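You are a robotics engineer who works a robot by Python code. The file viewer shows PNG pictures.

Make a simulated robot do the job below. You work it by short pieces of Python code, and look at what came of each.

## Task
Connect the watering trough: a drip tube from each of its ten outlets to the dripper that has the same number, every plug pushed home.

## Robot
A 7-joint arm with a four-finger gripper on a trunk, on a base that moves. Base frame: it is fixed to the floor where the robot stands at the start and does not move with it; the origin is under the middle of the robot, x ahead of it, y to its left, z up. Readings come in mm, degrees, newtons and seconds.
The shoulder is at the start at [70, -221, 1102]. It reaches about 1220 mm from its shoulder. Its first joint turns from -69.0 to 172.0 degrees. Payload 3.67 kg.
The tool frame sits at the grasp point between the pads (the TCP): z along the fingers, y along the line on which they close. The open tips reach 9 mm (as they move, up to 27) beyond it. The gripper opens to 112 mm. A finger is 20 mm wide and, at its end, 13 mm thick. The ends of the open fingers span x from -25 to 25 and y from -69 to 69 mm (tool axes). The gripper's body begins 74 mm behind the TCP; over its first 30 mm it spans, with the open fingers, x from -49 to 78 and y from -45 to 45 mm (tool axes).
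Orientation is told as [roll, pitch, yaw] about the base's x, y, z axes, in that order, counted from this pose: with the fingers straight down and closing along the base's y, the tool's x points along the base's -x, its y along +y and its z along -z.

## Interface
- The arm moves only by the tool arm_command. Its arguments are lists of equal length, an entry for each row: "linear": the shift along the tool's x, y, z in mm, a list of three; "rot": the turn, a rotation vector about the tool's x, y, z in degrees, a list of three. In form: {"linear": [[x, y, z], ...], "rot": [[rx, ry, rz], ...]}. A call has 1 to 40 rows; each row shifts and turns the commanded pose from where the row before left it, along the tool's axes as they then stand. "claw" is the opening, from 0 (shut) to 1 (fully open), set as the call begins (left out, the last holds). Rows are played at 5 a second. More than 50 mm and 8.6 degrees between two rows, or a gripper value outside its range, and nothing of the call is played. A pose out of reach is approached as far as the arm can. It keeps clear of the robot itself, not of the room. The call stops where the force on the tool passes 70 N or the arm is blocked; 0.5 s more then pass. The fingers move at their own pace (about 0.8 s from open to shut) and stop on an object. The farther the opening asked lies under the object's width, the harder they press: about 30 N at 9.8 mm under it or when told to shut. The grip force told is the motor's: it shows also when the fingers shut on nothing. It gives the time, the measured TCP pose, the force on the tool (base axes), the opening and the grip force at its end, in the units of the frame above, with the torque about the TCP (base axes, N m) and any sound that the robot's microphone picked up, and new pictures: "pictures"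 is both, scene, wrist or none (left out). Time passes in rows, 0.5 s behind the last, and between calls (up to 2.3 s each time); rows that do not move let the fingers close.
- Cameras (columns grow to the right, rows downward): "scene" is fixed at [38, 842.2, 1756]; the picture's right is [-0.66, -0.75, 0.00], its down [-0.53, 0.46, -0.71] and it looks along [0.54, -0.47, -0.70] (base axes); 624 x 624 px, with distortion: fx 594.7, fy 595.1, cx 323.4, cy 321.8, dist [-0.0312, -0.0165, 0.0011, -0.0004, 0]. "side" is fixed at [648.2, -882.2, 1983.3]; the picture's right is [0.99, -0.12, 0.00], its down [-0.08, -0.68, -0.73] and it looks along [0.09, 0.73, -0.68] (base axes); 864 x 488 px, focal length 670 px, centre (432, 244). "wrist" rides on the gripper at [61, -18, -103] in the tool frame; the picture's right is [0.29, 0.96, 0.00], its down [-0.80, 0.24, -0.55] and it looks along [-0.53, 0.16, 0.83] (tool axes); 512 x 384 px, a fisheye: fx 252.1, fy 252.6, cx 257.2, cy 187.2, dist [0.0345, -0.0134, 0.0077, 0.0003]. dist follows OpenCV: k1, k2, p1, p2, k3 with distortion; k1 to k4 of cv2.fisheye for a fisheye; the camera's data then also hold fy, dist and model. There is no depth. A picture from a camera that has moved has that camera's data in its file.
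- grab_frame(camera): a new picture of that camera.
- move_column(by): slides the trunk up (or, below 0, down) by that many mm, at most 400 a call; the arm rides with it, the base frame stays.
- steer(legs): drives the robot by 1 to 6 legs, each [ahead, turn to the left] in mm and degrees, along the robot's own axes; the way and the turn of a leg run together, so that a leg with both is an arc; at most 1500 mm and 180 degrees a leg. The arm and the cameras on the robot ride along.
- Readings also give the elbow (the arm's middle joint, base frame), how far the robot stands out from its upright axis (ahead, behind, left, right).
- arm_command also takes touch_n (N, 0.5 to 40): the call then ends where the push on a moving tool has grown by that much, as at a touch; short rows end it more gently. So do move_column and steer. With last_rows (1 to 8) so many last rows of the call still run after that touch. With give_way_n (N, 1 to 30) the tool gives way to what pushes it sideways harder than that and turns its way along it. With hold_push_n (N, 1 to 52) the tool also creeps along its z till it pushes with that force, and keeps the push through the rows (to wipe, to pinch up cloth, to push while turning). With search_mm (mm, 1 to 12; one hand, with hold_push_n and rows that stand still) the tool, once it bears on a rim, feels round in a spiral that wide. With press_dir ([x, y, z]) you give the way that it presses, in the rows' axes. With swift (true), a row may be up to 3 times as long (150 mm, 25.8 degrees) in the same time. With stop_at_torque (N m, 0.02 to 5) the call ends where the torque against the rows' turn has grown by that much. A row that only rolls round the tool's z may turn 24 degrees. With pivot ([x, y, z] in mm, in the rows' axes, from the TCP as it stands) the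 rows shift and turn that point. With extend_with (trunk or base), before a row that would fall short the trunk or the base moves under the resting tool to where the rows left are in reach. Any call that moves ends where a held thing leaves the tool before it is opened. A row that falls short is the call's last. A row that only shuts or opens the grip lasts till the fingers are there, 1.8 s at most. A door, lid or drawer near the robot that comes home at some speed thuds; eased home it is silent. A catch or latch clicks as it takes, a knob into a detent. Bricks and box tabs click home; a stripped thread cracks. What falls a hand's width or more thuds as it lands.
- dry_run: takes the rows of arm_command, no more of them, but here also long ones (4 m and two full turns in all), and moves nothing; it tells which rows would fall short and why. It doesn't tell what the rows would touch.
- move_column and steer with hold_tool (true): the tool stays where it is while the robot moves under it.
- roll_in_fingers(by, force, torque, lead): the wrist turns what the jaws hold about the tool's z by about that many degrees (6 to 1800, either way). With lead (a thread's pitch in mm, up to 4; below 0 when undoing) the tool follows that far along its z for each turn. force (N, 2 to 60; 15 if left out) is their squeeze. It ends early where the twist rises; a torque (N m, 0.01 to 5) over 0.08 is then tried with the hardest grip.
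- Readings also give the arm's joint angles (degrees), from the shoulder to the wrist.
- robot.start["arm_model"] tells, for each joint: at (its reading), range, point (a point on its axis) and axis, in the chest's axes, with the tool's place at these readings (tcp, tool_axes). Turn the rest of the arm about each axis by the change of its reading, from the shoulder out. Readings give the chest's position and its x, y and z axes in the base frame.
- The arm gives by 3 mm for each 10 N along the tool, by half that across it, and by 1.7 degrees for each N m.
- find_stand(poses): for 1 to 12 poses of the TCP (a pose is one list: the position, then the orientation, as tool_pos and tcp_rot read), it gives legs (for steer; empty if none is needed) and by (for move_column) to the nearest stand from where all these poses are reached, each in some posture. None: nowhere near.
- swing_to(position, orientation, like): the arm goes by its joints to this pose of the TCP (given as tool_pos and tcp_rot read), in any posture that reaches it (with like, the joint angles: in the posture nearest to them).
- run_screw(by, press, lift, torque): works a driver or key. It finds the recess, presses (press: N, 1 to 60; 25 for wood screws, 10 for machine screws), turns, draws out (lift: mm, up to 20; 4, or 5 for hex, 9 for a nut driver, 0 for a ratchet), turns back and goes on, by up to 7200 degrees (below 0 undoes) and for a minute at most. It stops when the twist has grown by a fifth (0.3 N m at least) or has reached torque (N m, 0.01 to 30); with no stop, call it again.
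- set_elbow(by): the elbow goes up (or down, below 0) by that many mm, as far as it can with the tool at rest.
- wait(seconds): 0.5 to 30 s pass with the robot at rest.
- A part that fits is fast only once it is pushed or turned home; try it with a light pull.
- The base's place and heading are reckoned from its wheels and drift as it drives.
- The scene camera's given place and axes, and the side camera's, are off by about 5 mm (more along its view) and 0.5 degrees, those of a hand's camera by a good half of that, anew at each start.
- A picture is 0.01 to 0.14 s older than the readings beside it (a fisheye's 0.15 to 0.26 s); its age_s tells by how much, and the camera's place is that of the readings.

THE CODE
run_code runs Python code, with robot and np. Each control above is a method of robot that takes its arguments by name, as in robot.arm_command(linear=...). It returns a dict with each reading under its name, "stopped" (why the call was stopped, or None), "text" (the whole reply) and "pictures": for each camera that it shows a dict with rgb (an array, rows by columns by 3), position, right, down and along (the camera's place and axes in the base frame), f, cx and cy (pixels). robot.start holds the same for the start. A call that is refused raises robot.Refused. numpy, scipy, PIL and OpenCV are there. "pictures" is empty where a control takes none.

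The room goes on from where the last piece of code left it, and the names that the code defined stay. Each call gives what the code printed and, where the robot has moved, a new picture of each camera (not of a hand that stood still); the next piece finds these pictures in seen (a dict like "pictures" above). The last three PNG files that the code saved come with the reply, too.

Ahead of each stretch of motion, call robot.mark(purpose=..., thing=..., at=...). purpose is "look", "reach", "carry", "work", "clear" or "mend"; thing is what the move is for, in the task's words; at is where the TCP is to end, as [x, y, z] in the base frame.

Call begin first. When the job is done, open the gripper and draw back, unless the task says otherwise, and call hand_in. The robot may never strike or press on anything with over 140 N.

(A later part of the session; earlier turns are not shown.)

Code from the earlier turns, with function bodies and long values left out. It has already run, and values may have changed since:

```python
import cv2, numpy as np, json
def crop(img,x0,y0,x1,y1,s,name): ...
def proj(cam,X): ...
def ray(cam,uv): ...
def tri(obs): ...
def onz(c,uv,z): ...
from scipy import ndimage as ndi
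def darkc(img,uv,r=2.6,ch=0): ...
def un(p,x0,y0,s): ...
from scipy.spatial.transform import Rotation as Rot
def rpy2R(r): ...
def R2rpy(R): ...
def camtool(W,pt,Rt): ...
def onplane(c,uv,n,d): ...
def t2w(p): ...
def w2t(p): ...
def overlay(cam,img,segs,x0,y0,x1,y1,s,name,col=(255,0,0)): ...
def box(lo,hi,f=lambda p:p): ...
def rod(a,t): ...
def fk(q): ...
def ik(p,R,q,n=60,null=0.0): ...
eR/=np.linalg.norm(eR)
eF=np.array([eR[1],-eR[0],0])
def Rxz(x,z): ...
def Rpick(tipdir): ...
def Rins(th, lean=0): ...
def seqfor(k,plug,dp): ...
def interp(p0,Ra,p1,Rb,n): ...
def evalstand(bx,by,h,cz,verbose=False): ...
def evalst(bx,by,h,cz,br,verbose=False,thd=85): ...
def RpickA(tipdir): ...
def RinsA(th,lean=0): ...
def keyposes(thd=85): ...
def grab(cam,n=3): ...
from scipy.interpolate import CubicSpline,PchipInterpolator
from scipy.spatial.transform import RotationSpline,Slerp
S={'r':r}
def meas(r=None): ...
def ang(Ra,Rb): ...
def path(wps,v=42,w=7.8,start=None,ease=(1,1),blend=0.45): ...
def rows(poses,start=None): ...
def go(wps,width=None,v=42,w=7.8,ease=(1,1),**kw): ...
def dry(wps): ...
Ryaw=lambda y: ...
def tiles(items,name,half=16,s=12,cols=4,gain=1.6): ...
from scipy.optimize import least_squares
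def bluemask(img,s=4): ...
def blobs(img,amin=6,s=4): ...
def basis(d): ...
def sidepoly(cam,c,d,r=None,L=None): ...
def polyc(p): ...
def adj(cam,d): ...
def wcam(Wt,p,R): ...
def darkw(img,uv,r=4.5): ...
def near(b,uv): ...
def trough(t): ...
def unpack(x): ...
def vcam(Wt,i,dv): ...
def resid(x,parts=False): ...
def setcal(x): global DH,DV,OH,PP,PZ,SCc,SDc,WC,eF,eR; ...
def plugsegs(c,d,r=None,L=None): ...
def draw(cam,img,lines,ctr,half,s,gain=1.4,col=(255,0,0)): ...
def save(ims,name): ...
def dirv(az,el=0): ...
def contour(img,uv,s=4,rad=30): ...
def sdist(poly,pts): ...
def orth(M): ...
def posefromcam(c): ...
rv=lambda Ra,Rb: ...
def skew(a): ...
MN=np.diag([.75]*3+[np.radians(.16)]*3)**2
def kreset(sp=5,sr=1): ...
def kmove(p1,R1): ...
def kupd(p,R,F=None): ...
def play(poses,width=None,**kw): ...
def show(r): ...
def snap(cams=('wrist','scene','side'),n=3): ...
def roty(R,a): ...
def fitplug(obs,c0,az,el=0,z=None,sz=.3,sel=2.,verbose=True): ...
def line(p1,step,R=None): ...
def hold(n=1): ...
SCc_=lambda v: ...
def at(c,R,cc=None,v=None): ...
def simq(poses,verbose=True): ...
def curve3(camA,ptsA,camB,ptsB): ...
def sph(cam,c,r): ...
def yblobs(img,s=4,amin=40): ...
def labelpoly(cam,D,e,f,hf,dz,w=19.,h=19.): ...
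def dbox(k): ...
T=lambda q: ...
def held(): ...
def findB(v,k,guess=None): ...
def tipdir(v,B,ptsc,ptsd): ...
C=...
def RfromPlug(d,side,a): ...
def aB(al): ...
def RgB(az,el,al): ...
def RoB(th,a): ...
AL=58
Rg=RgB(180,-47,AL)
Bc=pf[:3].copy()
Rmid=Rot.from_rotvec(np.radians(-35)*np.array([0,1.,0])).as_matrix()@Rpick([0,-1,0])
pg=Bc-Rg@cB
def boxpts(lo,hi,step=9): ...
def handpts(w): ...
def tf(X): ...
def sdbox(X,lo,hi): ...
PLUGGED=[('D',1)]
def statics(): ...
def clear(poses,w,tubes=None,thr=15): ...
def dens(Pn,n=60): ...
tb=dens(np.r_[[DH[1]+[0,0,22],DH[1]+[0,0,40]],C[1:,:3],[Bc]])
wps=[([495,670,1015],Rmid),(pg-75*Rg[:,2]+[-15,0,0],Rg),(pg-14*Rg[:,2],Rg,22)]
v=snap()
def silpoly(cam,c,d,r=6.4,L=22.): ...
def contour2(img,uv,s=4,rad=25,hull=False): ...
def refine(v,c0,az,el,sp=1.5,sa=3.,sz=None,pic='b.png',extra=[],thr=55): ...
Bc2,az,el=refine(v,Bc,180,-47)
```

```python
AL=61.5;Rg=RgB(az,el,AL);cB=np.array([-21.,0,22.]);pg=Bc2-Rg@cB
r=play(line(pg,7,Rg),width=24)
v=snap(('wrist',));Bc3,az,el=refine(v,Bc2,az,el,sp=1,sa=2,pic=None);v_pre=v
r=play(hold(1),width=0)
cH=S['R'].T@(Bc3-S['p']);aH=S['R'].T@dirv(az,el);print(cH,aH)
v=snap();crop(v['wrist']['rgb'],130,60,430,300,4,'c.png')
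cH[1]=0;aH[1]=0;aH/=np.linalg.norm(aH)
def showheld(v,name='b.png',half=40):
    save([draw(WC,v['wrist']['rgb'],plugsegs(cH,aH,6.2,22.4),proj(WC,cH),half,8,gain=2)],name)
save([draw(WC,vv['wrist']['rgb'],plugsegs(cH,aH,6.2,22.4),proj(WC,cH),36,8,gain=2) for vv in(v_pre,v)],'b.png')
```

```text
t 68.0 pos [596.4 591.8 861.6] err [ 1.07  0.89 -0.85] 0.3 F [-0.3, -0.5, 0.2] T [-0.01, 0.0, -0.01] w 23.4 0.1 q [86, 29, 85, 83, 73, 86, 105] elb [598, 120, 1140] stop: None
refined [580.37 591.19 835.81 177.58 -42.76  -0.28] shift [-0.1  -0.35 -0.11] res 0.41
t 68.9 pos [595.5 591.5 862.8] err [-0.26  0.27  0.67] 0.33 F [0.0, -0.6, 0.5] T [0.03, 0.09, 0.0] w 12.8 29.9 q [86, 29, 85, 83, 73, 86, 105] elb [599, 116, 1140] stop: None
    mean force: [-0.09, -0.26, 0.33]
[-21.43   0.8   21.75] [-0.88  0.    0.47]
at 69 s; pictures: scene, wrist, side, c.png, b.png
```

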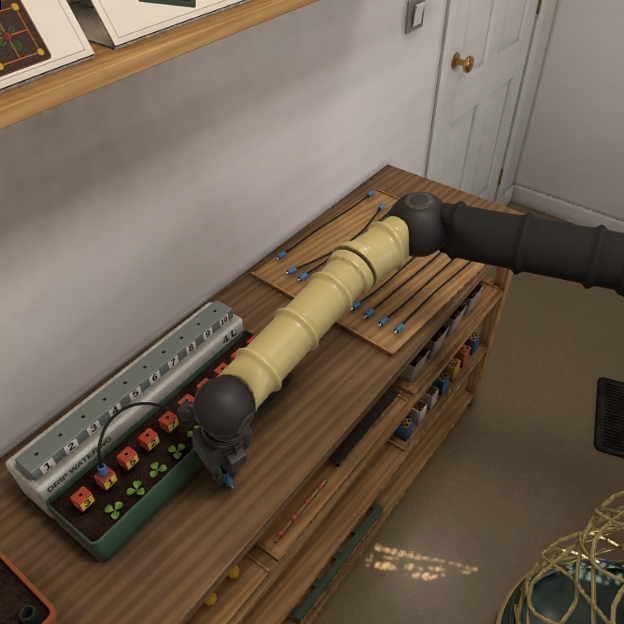

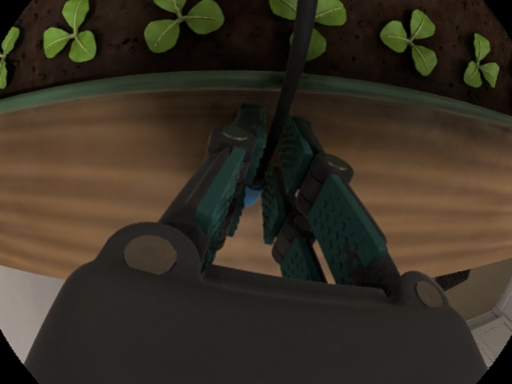

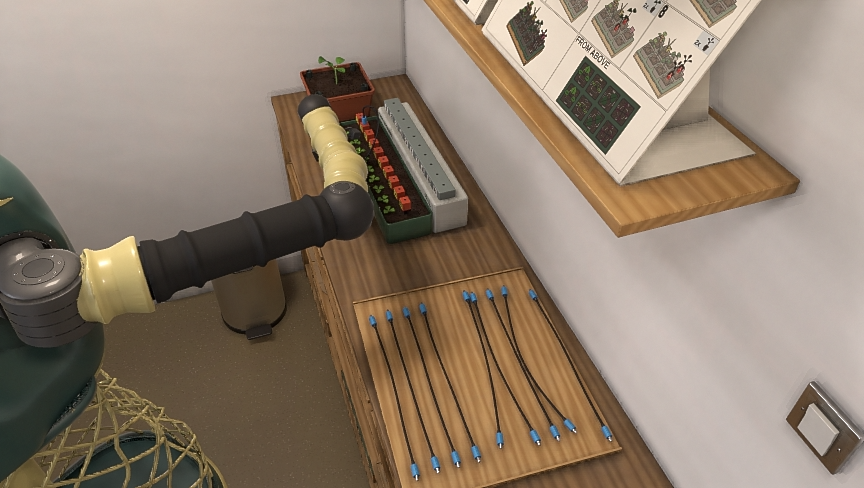

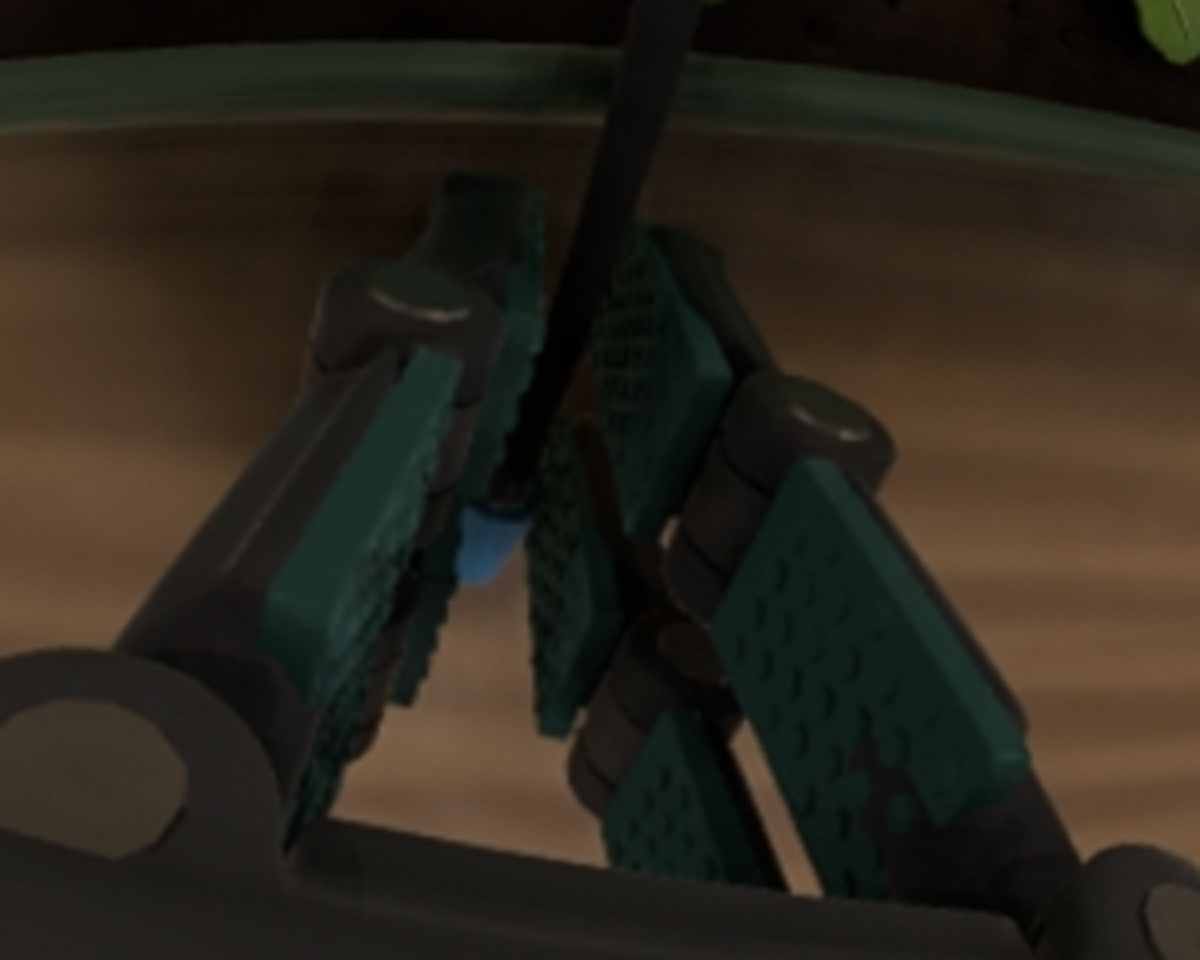

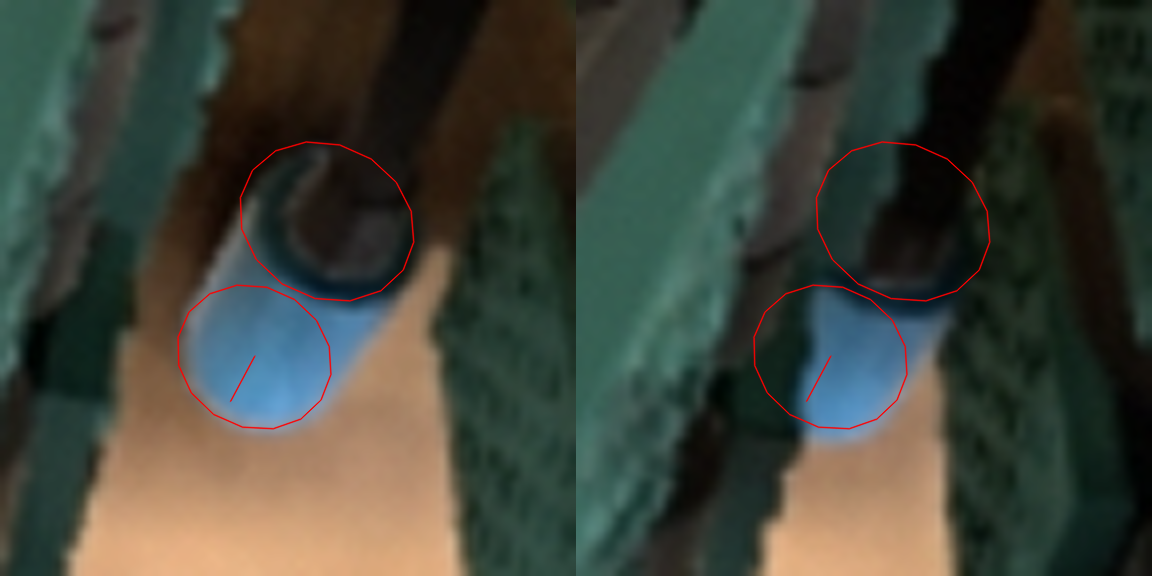

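```python
cH=np.array([-22.2,0,21.2]);RO=RoB(14,aH)
Rm=Slerp([0,1],Rot.from_matrix([S['R'],RO]))
wps=[at(held()+[-3,0,70],S['R'],v=28),at([660,620,1010],Rm(.45).as_matrix()),at(OH[0]+[0,0,55]+45*eR+10*eF,RO),at(OH[0]+[0,0,30],RO,v=18)]
clear(path(wps+[at(OH[0]+[0,0,11],RO)]),13);dry(wps)
robot.mark(purpose='carry',thing='second plug of tube 1 to outlet 1',at=[float(t) for t in OH[0]+[0,0,11]-RO@cH])
r=go(wps,v=34)
v=snap();crop(v['scene']['rgb'],0,280,380,624,3,'a.png');crop(v['side']['rgb'],250,30,500,280,4,'b.png')
def holesegs(H,ks,r=3):
    t=np.linspace(0,2*np.pi,13);return [H[k]+r*(np.outer(np.cos(t),eR)+np.outer(np.sin(t),eF)) for k in ks]
def barsegs(): return [np.linspace(OH[0]-26*eR+s*eF,OH[9]+26*eR+s*eF,30) for s in(-22.5,22.5)]+[np.linspace(OH[0]-26*eR-22.5*eF,OH[0]-26*eR+22.5*eF,5)]
p,R=v['est']
save([draw(v['wc'],v['wrist']['rgb'],holesegs(OH,range(4))+holesegs(DH,range(4))+barsegs()+plugsegs(p+R@cH,R@aH),(256,170),170,4)],'c.png')
```

```text
clear(21 rows): {('fing', 'table'): (9.2, 0), ('fing', 'trough'): (5.5, 0), ('fing', 'bar'): (5.8, 21)}
every row is in reach
t 73.4 pos [ 753.8  817.1 1006. ] err [-0.2  -0.19  1.64] 0.16 F [0.4, 0.3, 0.1] T [-0.01, 0.04, 0.03] w 12.8 30.5 q [81, 22, 103, 47, 103, 34, -30] elb [566, 176, 1104] stop: None
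at 73 s; pictures: scene, wrist, side, a.png, b.png, c.png
```

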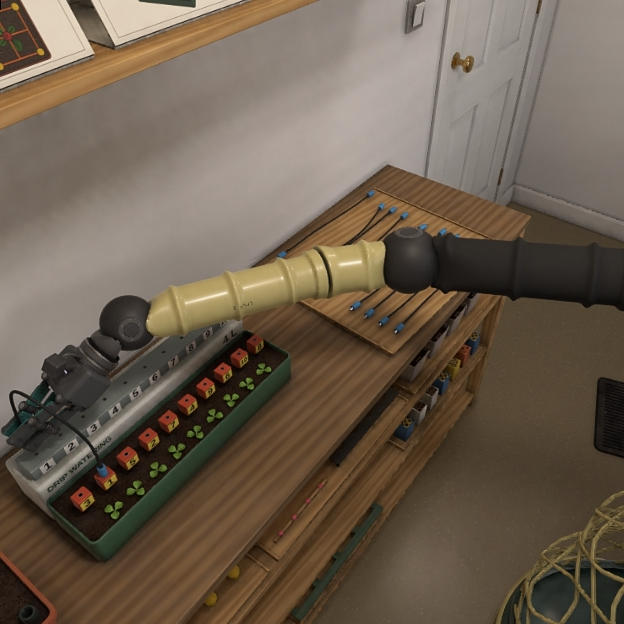

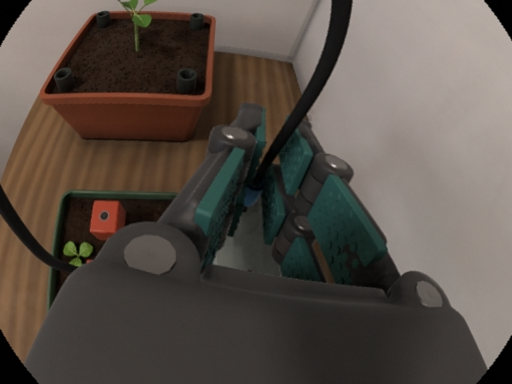

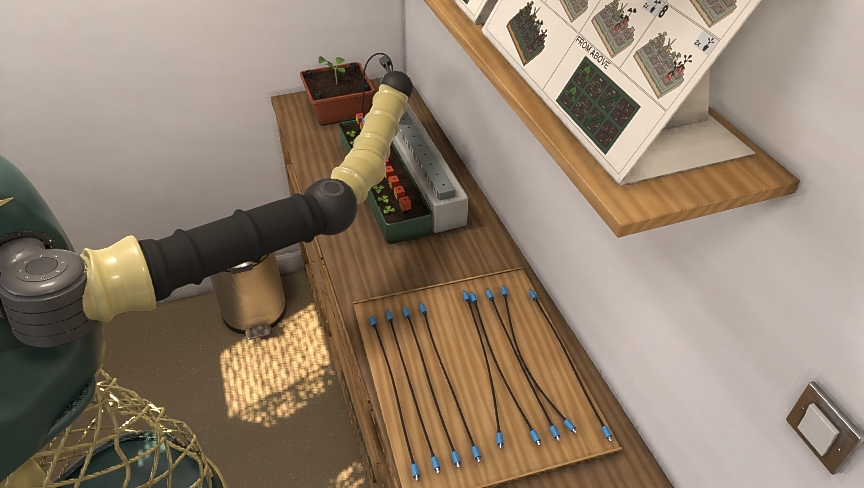

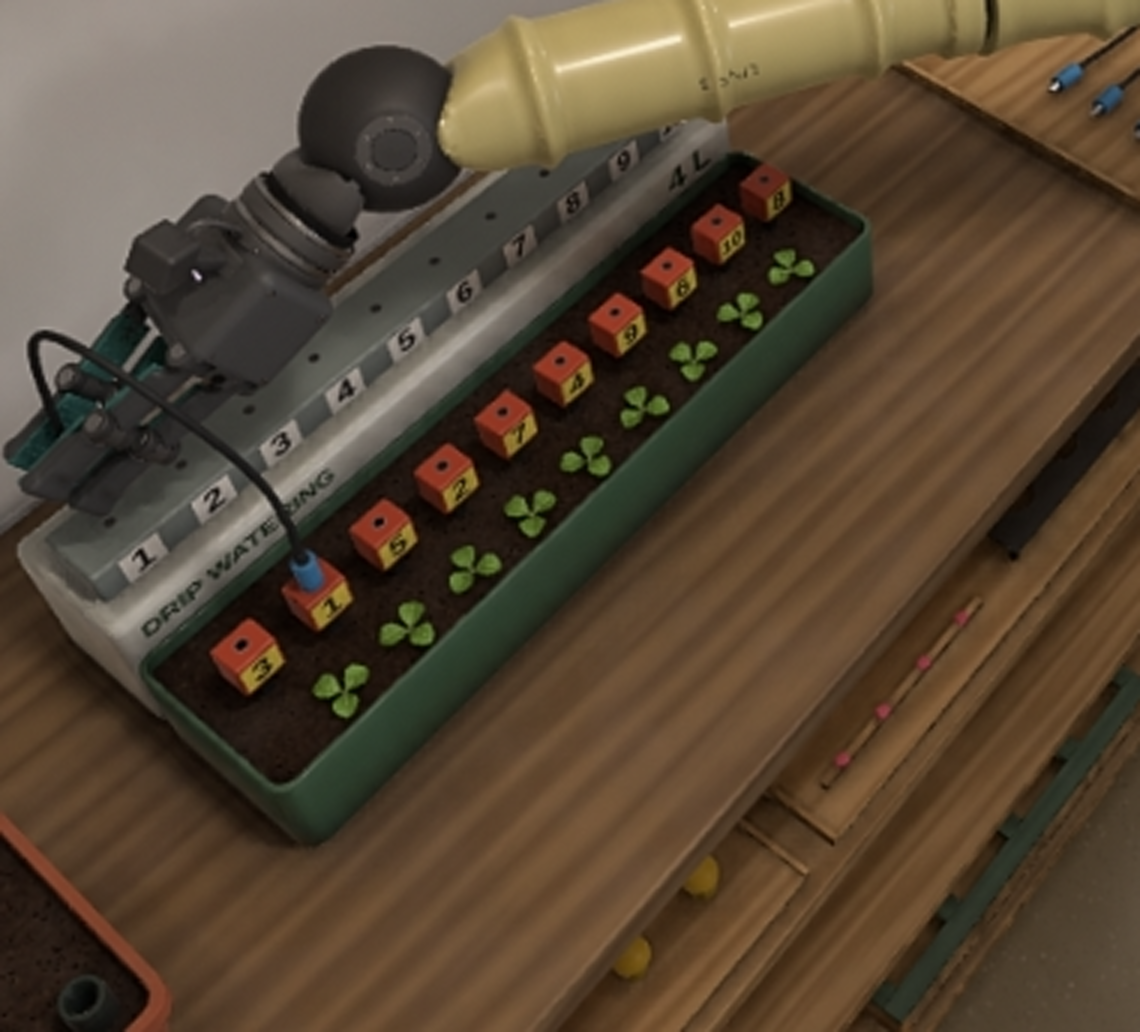

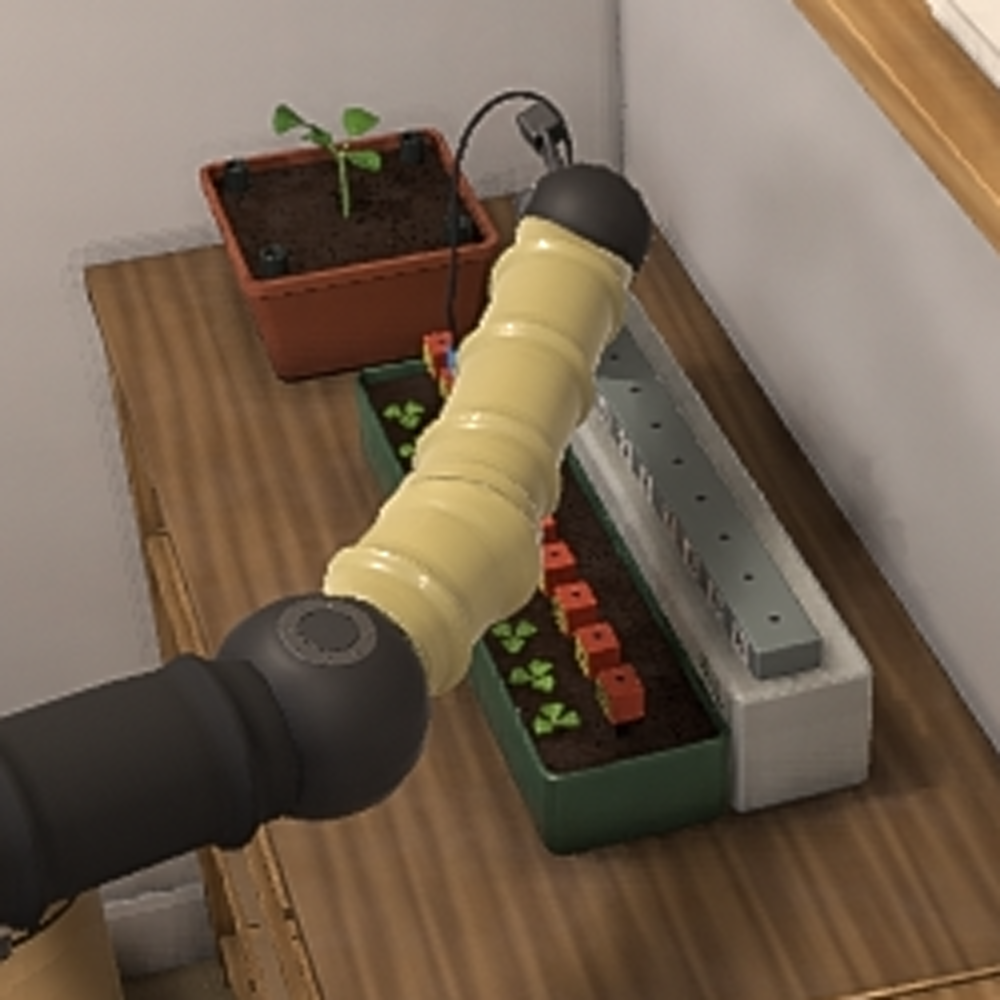

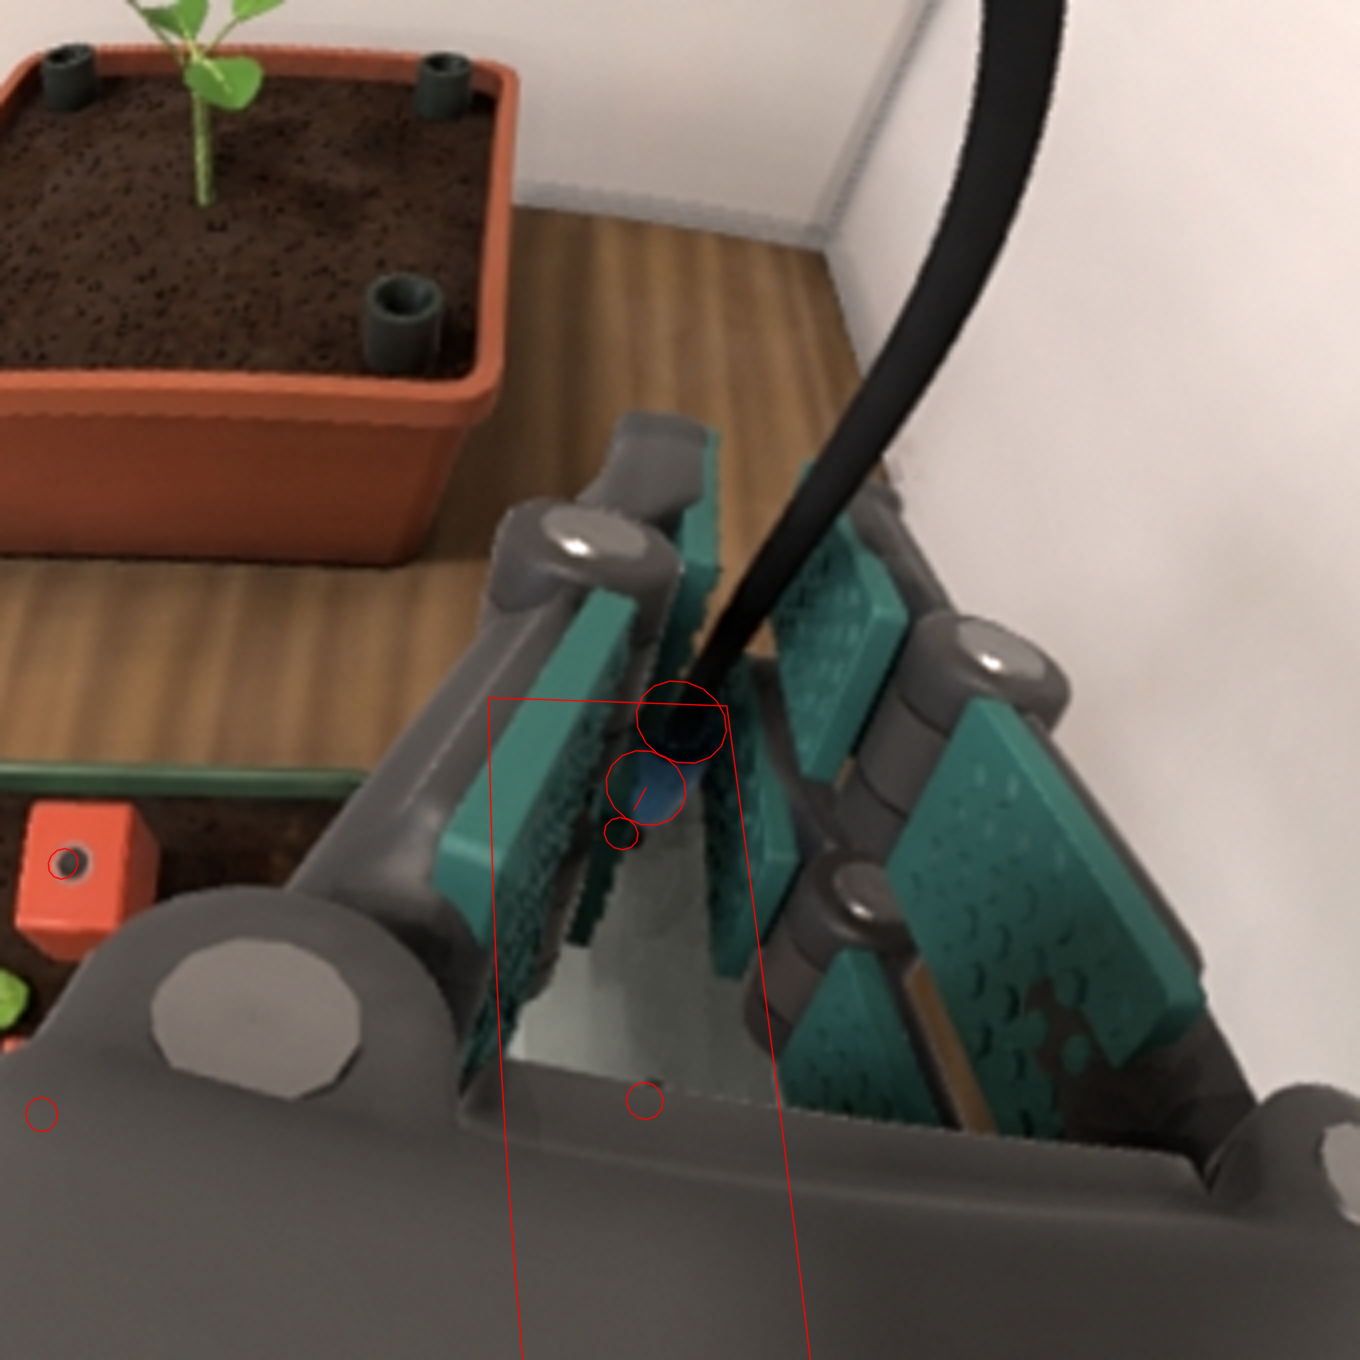

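```python
def push(H,touch=18,depth=7.5,R=None):
    R=S['R'] if R is None else R
    c=held();a=H+[0,0,22];n1=max(1,int(np.ceil(np.linalg.norm(a-c)/4)))
    ps=[(c+(a-c)*(i+1)/n1-R@cH,R) for i in range(n1)];n2=int(np.ceil((22-depth)/1.8))
    ps+=[(H+[0,0,22-(22-depth)*(i+1)/n2]-R@cH,R) for i in range(n2)]
    r=play(ps,touch_n=touch);p,Rr=meas(r);d=p+Rr@cH-H;print('plug centre: right %.1f front %.1f up %.1f'%(d@eR,d@eF,d[2]),'F right %.1f front %.1f up %.1f'%(r['ft_force']@eR,r['ft_force']@eF,r['ft_force'][2]));return r
robot.mark(purpose='work',thing='plug into outlet 1',at=[float(t) for t in OH[0]+[0,0,11]-RO@cH])
r=push(OH[0]-1.5*eF,R=RO)
v=snap();crop(v['wrist']['rgb'],130,60,430,300,4,'c.png');crop(v['scene']['rgb'],0,380,140,520,7,'a.png')
```

```text
t 76.0 pos [755.2 817.2 987.8] err [-0.27 -0.41  5.94] 0.15 F [0.7, -2.9, 8.0] T [-0.05, -0.03, 0.01] w 12.8 29.6 q [80, 21, 104, 46, 104, 33, -32] elb [566, 178, 1094] stop: None
    heard: snap
plug centre: right 0.3 front 0.4 up 13.5 F right 3.0 front -0.1 up 8.0
at 76 s; pictures: scene, wrist, side, c.png, a.png
```

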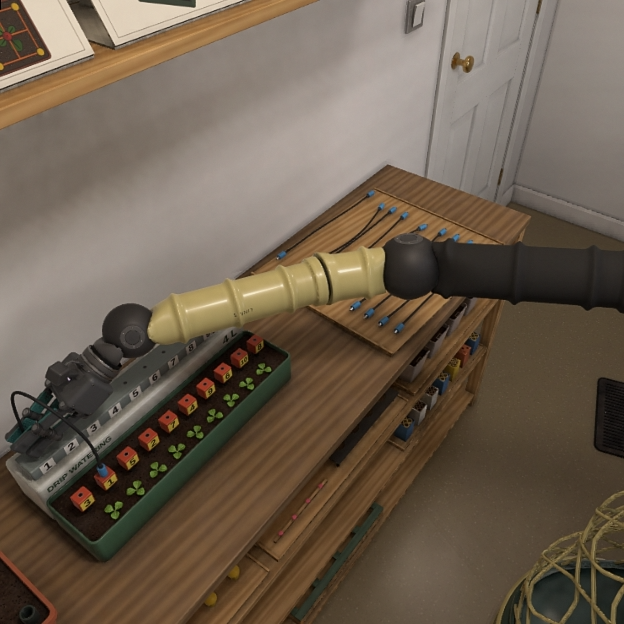

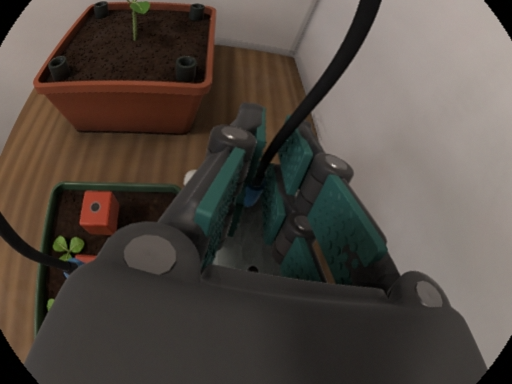

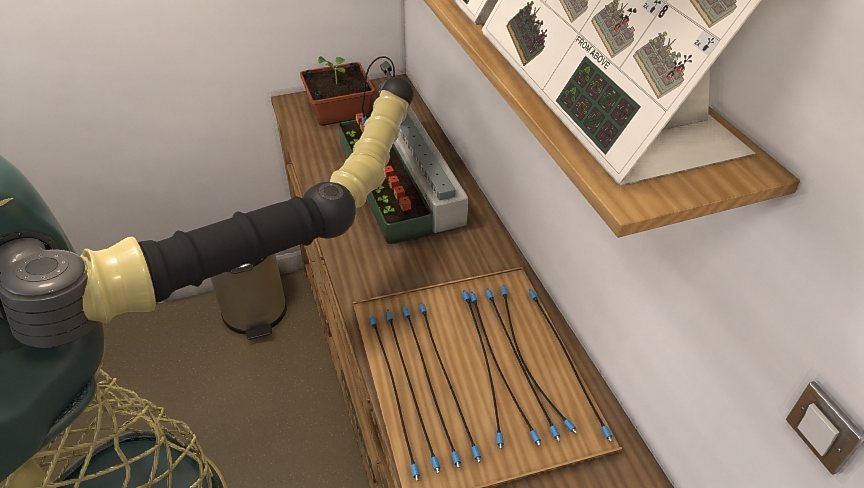

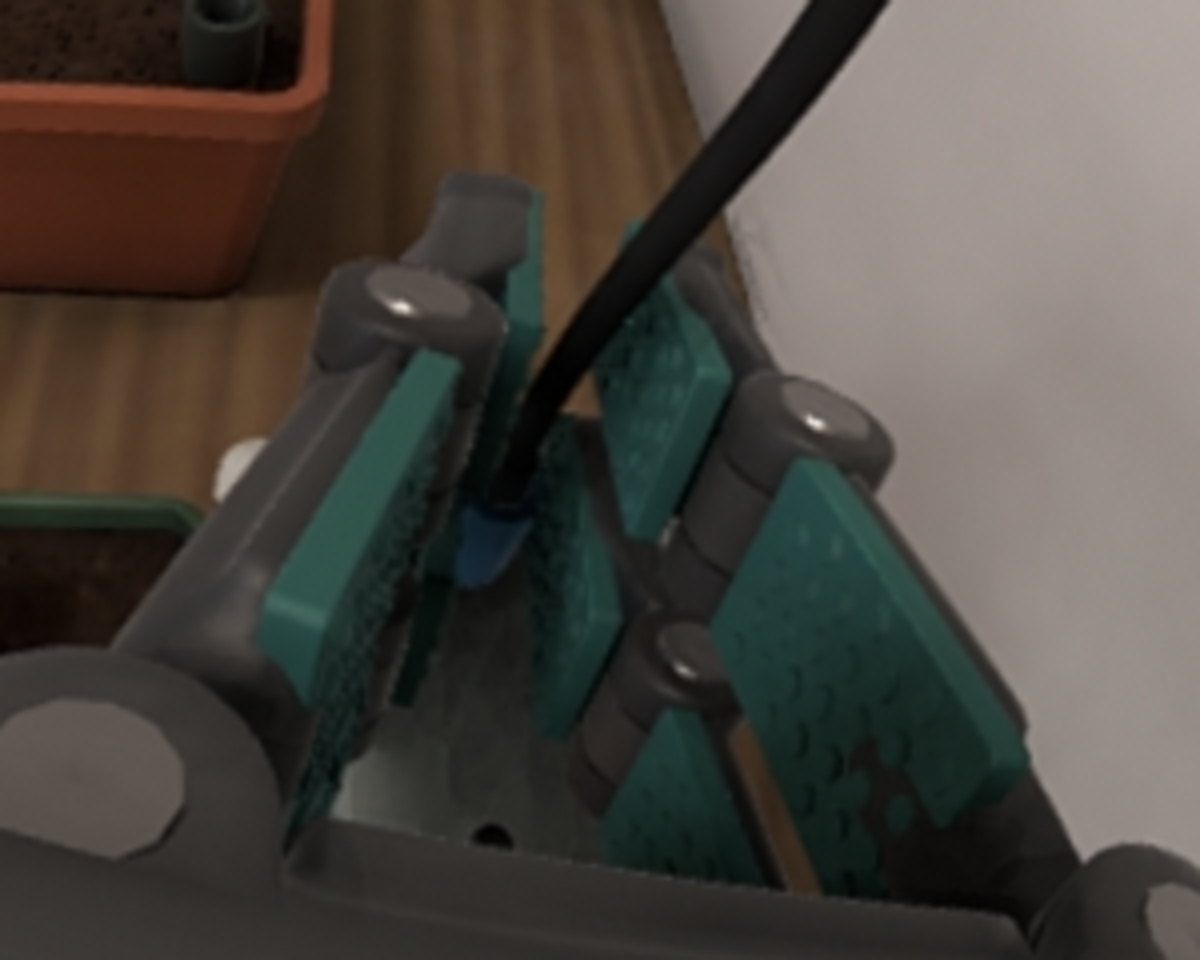

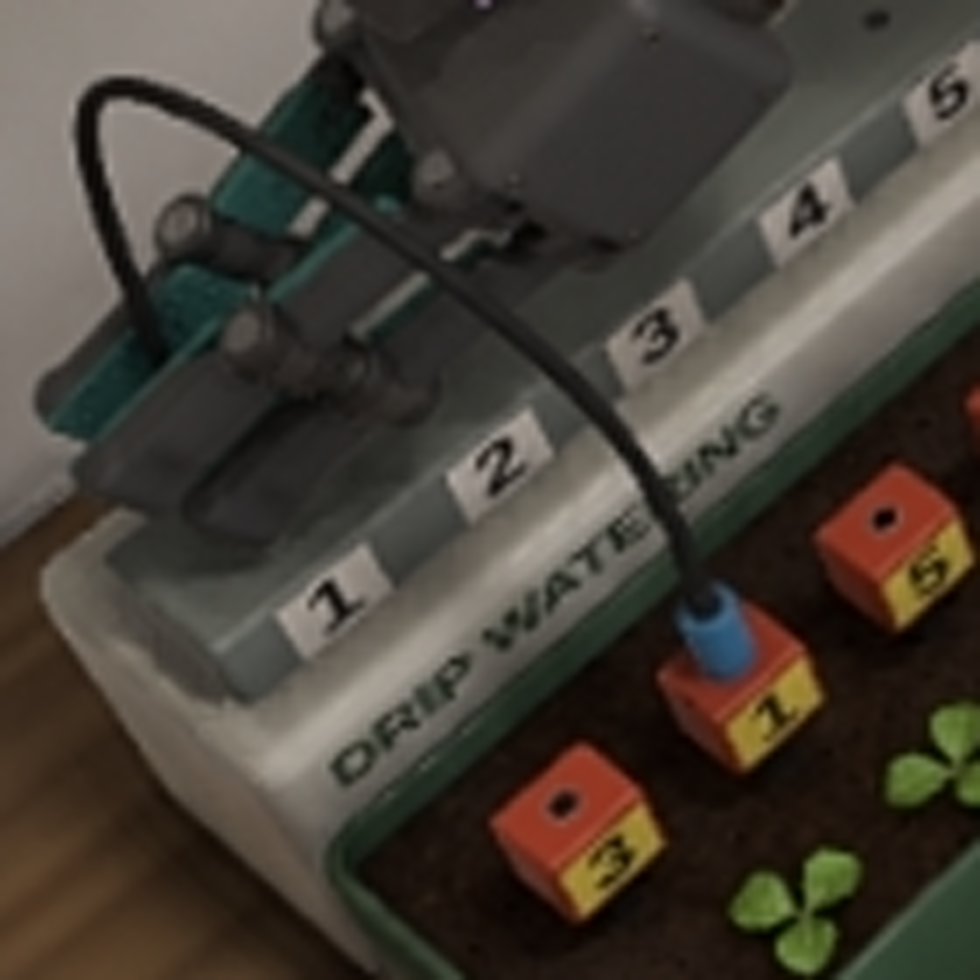

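```python
def rel(dz,n,**kw):
    r=play([(S['p']+np.array([0,0,dz*(i+1)/n]),S['R']) for i in range(n)],**kw);p,Rr=meas(r);print('z',(p+Rr@cH)[2],'Fz',r['ft_force'][2]);return r
print('z',(meas()[0]+meas()[1]@cH)[2],posefromcam(v['wrist'])[0][2]+(meas()[1]@cH)[2])
r=rel(-3,2,touch_n=9)
r=rel(8,5,touch_n=18)
```

```text
z 958.217002407332 957.4069732822543
t 76.5 pos [755.  816.9 987.7] err [-0.4  -0.91  8.12] 0.61 F [2.2, -1.0, 13.0] T [0.11, -0.08, -0.01] w 12.8 30.1 q [80, 21, 104, 47, 104, 32, -32] elb [566, 178, 1094] stop: None
z 958.1897452240128 Fz 13.0
t 77.7 pos [755.1 817.3 987.8] err [-0.25 -0.52 -0.19] 0.07 F [1.8, -3.1, 2.1] T [-0.01, -0.09, -0.03] w 12.8 29.7 q [80, 21, 104, 47, 103, 33, -31] elb [566, 179, 1097] stop: None
z 958.217002407332 Fz 2.1
at 78 s; pictures: scene, wrist, side
```

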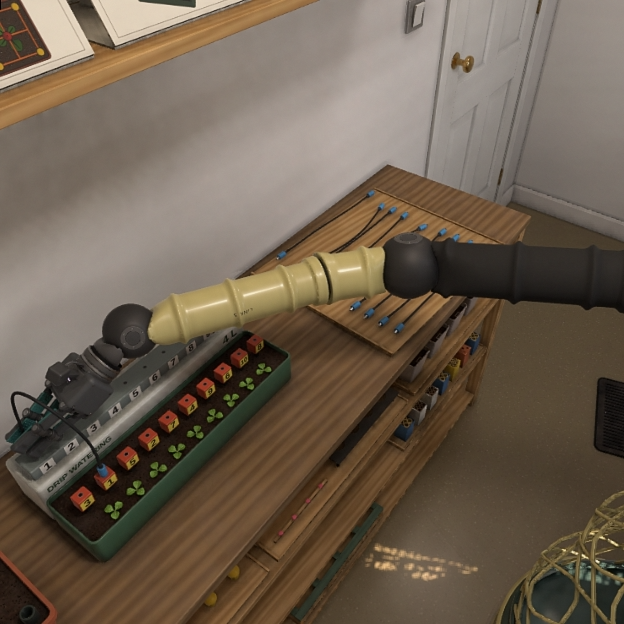

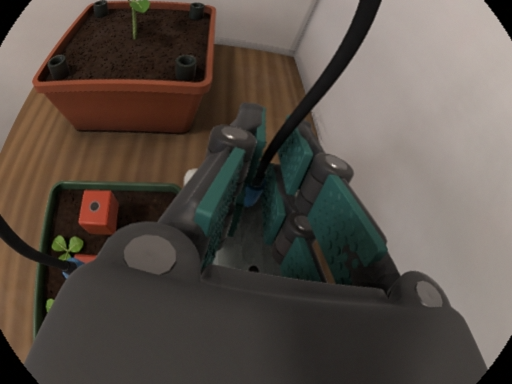

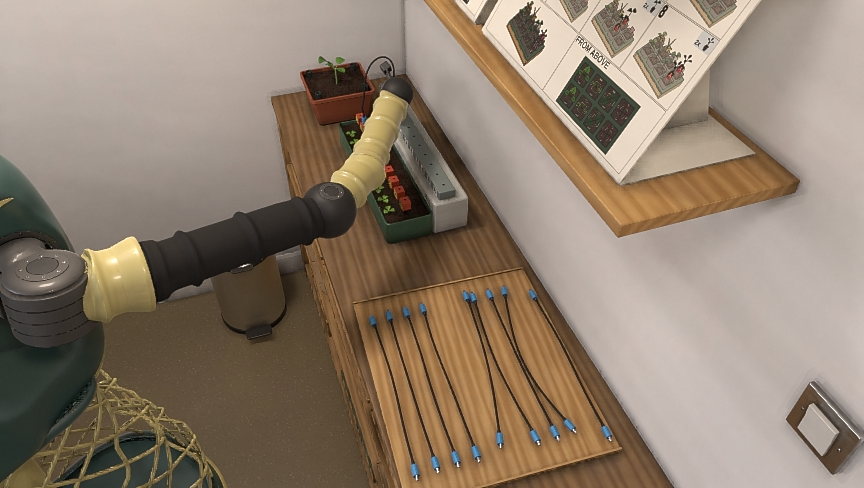

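```python
def kupd(p,R,F=None):
    M=MN
    if F is not None and np.linalg.norm(F)>2:
        p=p-np.array(F)*0.5;M=MN*(1+np.linalg.norm(F)**2/2)
    e=np.r_[p-S['p'],Rot.from_matrix(R@S['R'].T).as_rotvec()];K=S['P']@np.linalg.inv(S['P']+M);d=K@e
    S['p']=S['p']+d[:3];S['R']=Rot.from_rotvec(d[3:]).as_matrix()@S['R'];S['P']=(np.eye(6)-K)@S['P']
r=rel(3.5,2)
PLUGGED.append(('O',0))
def trayplug(v,guess,az):
    p=fitplug([(SCc,v['scene']['rgb'],1),(SDc,v['side']['rgb'],1)],np.r_[guess[:2],834.],az,0,z=834,sz=.3,sel=.3);return p[:3],p[3]
Ac,az=trayplug(v,PP[0],100)
cA=np.array([20,0,21.6])
robot.mark(purpose='clear',thing='plug in outlet 1',at=[float(t) for t in S['p']-80*S['R'][:,2]])
kreset(2,.4);r=play(hold(1),width=28)
Rg=RpickA(dirv(az));pg=np.r_[Ac[:2],834.5]-Rg@cA
robot.mark(purpose='reach',thing='second drip tube on the tray',at=[float(t) for t in pg])
Rm=Slerp([0,1],Rot.from_matrix([S['R'],Rg]))
wps=[(S['p']-70*S['R'][:,2],S['R'],28),([690,420,1060],Rm(.5).as_matrix()),(pg+[0,0,70],Rg),(pg+[0,0,12],Rg,22)]
clear(path(wps),28)
r=go(wps)
v=snap();crop(v['scene']['rgb'],0,280,380,624,3,'a.png')
Ac,az,el=refine(v,np.r_[Ac[:2],834.5],az,0,sz=.7,sa=1.5);print(S['R'].T@(Ac-S['p']))
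```

```text
t 78.4 pos [755.3 817.7 987.9] err [ 0.01 -0.17 -3.49] 0.5 F [-0.4, -4.0, -3.7] T [-0.2, 0.04, 0.04] w 12.8 29.8 q [80, 21, 104, 46, 104, 34, -31] elb [563, 178, 1097] stop: None
z 958.2467565749798 Fz -3.7
plug [635.89  90.89 833.91 103.04   0.01] res 0.28 56
t 80.2 pos [754.5 817.2 987.9] err [-0.79 -0.7  -3.46] 0.69 F [-1.2, -0.4, 0.0] T [-0.01, 0.0, -0.02] w 27.6 0.1 q [80, 21, 104, 46, 104, 34, -31] elb [563, 178, 1097] stop: None
    mean force: [-0.09, -0.66, -0.38]
clear(24 rows): {('fing', 'bar'): (8.6, 0), ('fing', 'plugO0'): (6.2, 1)}
t 85.4 pos [639.7  72.4 860.9] err [-0.71  0.99 -7.2 ] 0.71 F [-0.4, -0.1, -0.5] T [0.01, -0.02, 0.0] w 27.6 0.1 q [94, 88, 74, 122, 84, 80, -21] elb [541, -394, 1168] stop: None
refined [634.84  92.34 834.78 102.62  -2.22  -0.02] shift [-1.06  1.45  0.28] res 0.24
[19.64 -1.02 26.07]
at 85 s; pictures: scene, wrist, side, a.png, b.png
```

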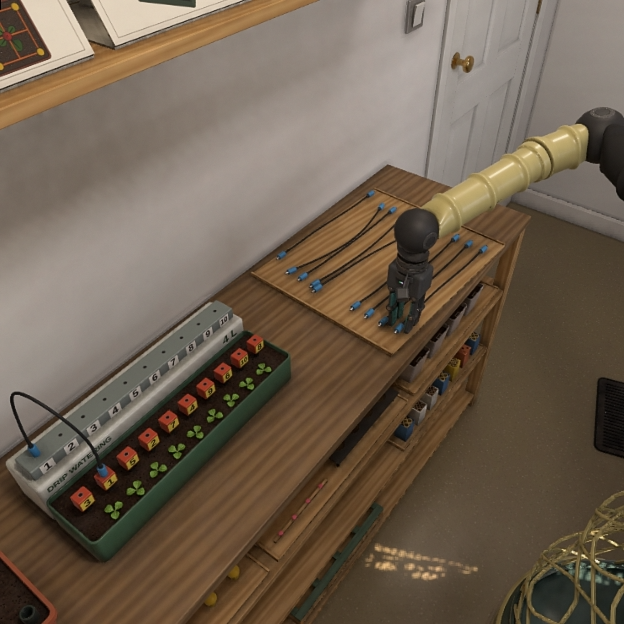

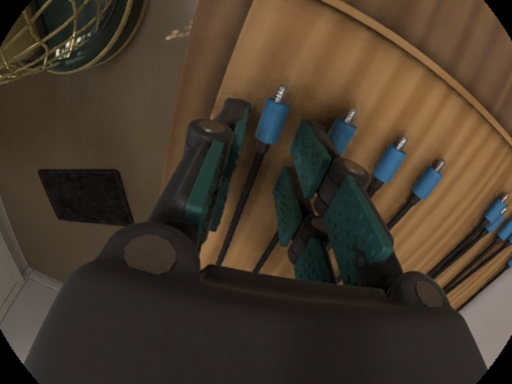

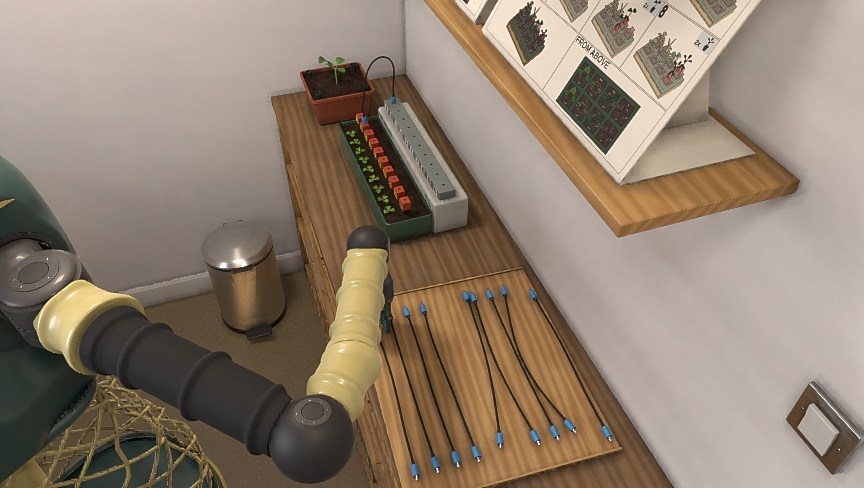

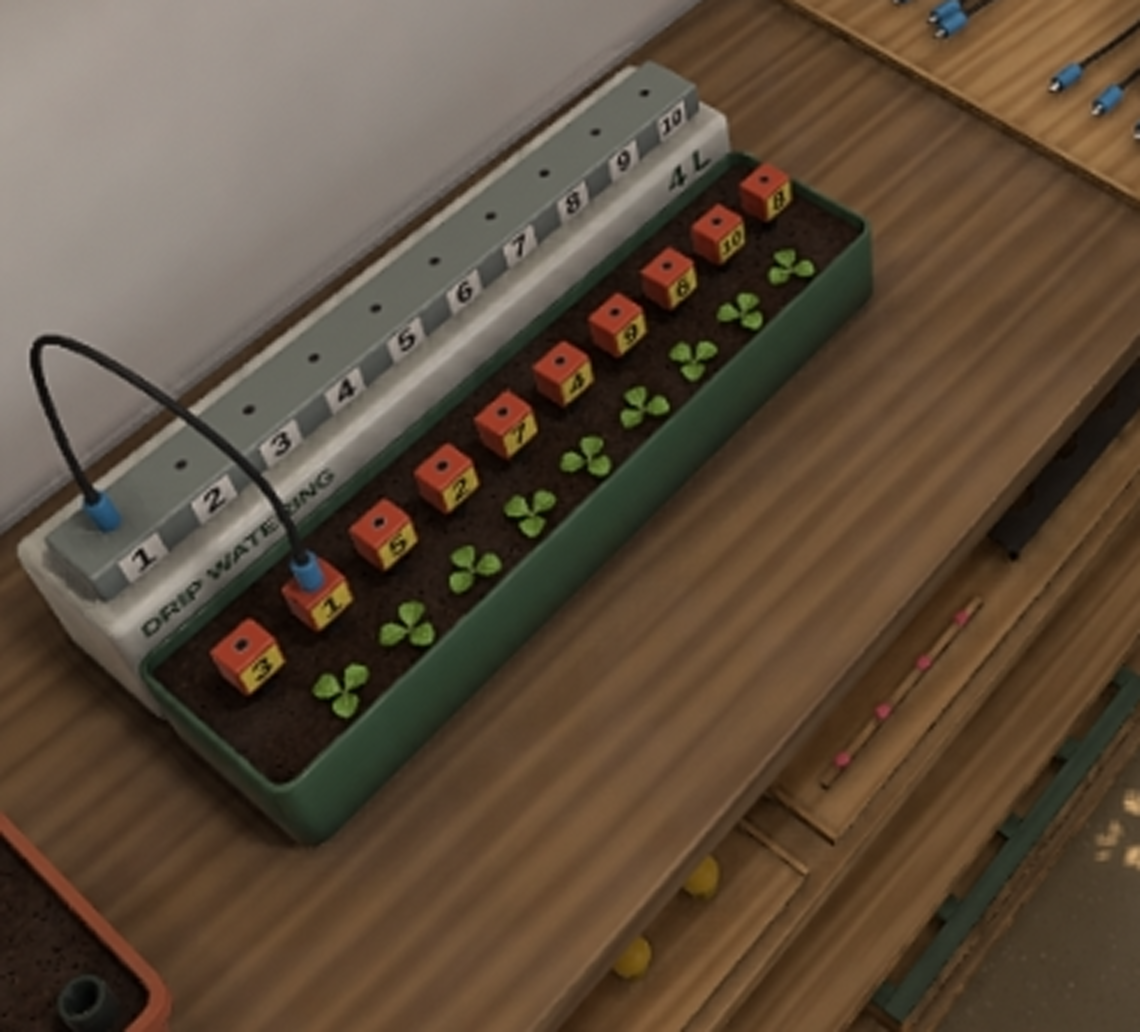

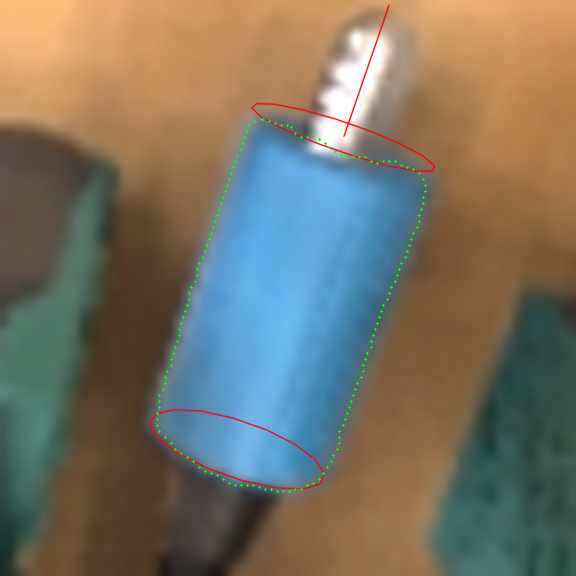

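```python
def resync():
    S['p'],S['R']=meas();S['P']=MN.copy()
def graspA(Ac,az,lean=0):
    global cH,aH
    Rg=roty(RpickA(dirv(az)),-lean);pg=np.r_[Ac[:2],834.6]-Rg@cA
    r=play(line(pg,5,Rg),width=None)
    v=snap(('wrist',));A2,az2,el2=refine(v,np.r_[Ac[:2],834.6],az,0,sz=.7,sa=1.,pic=None)
    cH=S['R'].T@(A2-S['p']);aH=S['R'].T@dirv(az2,0);print('in tool',cH,aH)
    r=play(hold(1),width=0)
    cH[1]=0;aH[1]=0;aH/=np.linalg.norm(aH)
    v2=snap(('wrist',))
    save([draw(WC,vv['wrist']['rgb'],plugsegs(cH,aH,6.2,22.4),proj(WC,cH),36,8,gain=1.8) for vv in(v,v2)],'b.png')
graspA(Ac,az)
```

```text
t 85.9 pos [639.1  74.1 856.9] err [-0.11  1.27  0.7 ] 0.16 F [-0.4, 0.0, -1.0] T [-0.01, -0.04, 0.0] w 27.6 0.0 q [94, 88, 74, 122, 84, 80, -20] elb [538, -388, 1166] stop: None
refined [633.76  92.99 834.84 102.61  -1.11  -0.18] shift [-1.08  0.64  0.24] res 0.24
in tool [20.05 -0.92 21.52] [ 1.  0. -0.]
t 86.4 pos [639.9  72.2 856.2] err [ 0.88 -1.43 -0.17] 0.07 F [-0.5, -0.1, 1.1] T [-0.02, 0.01, 0.01] w 12.7 30.2 q [94, 88, 74, 122, 84, 80, -20] elb [538, -388, 1166] stop: None
    mean force: [-0.13, 0.09, 0.2]
at 86 s; pictures: scene, wrist, side, b.png
```

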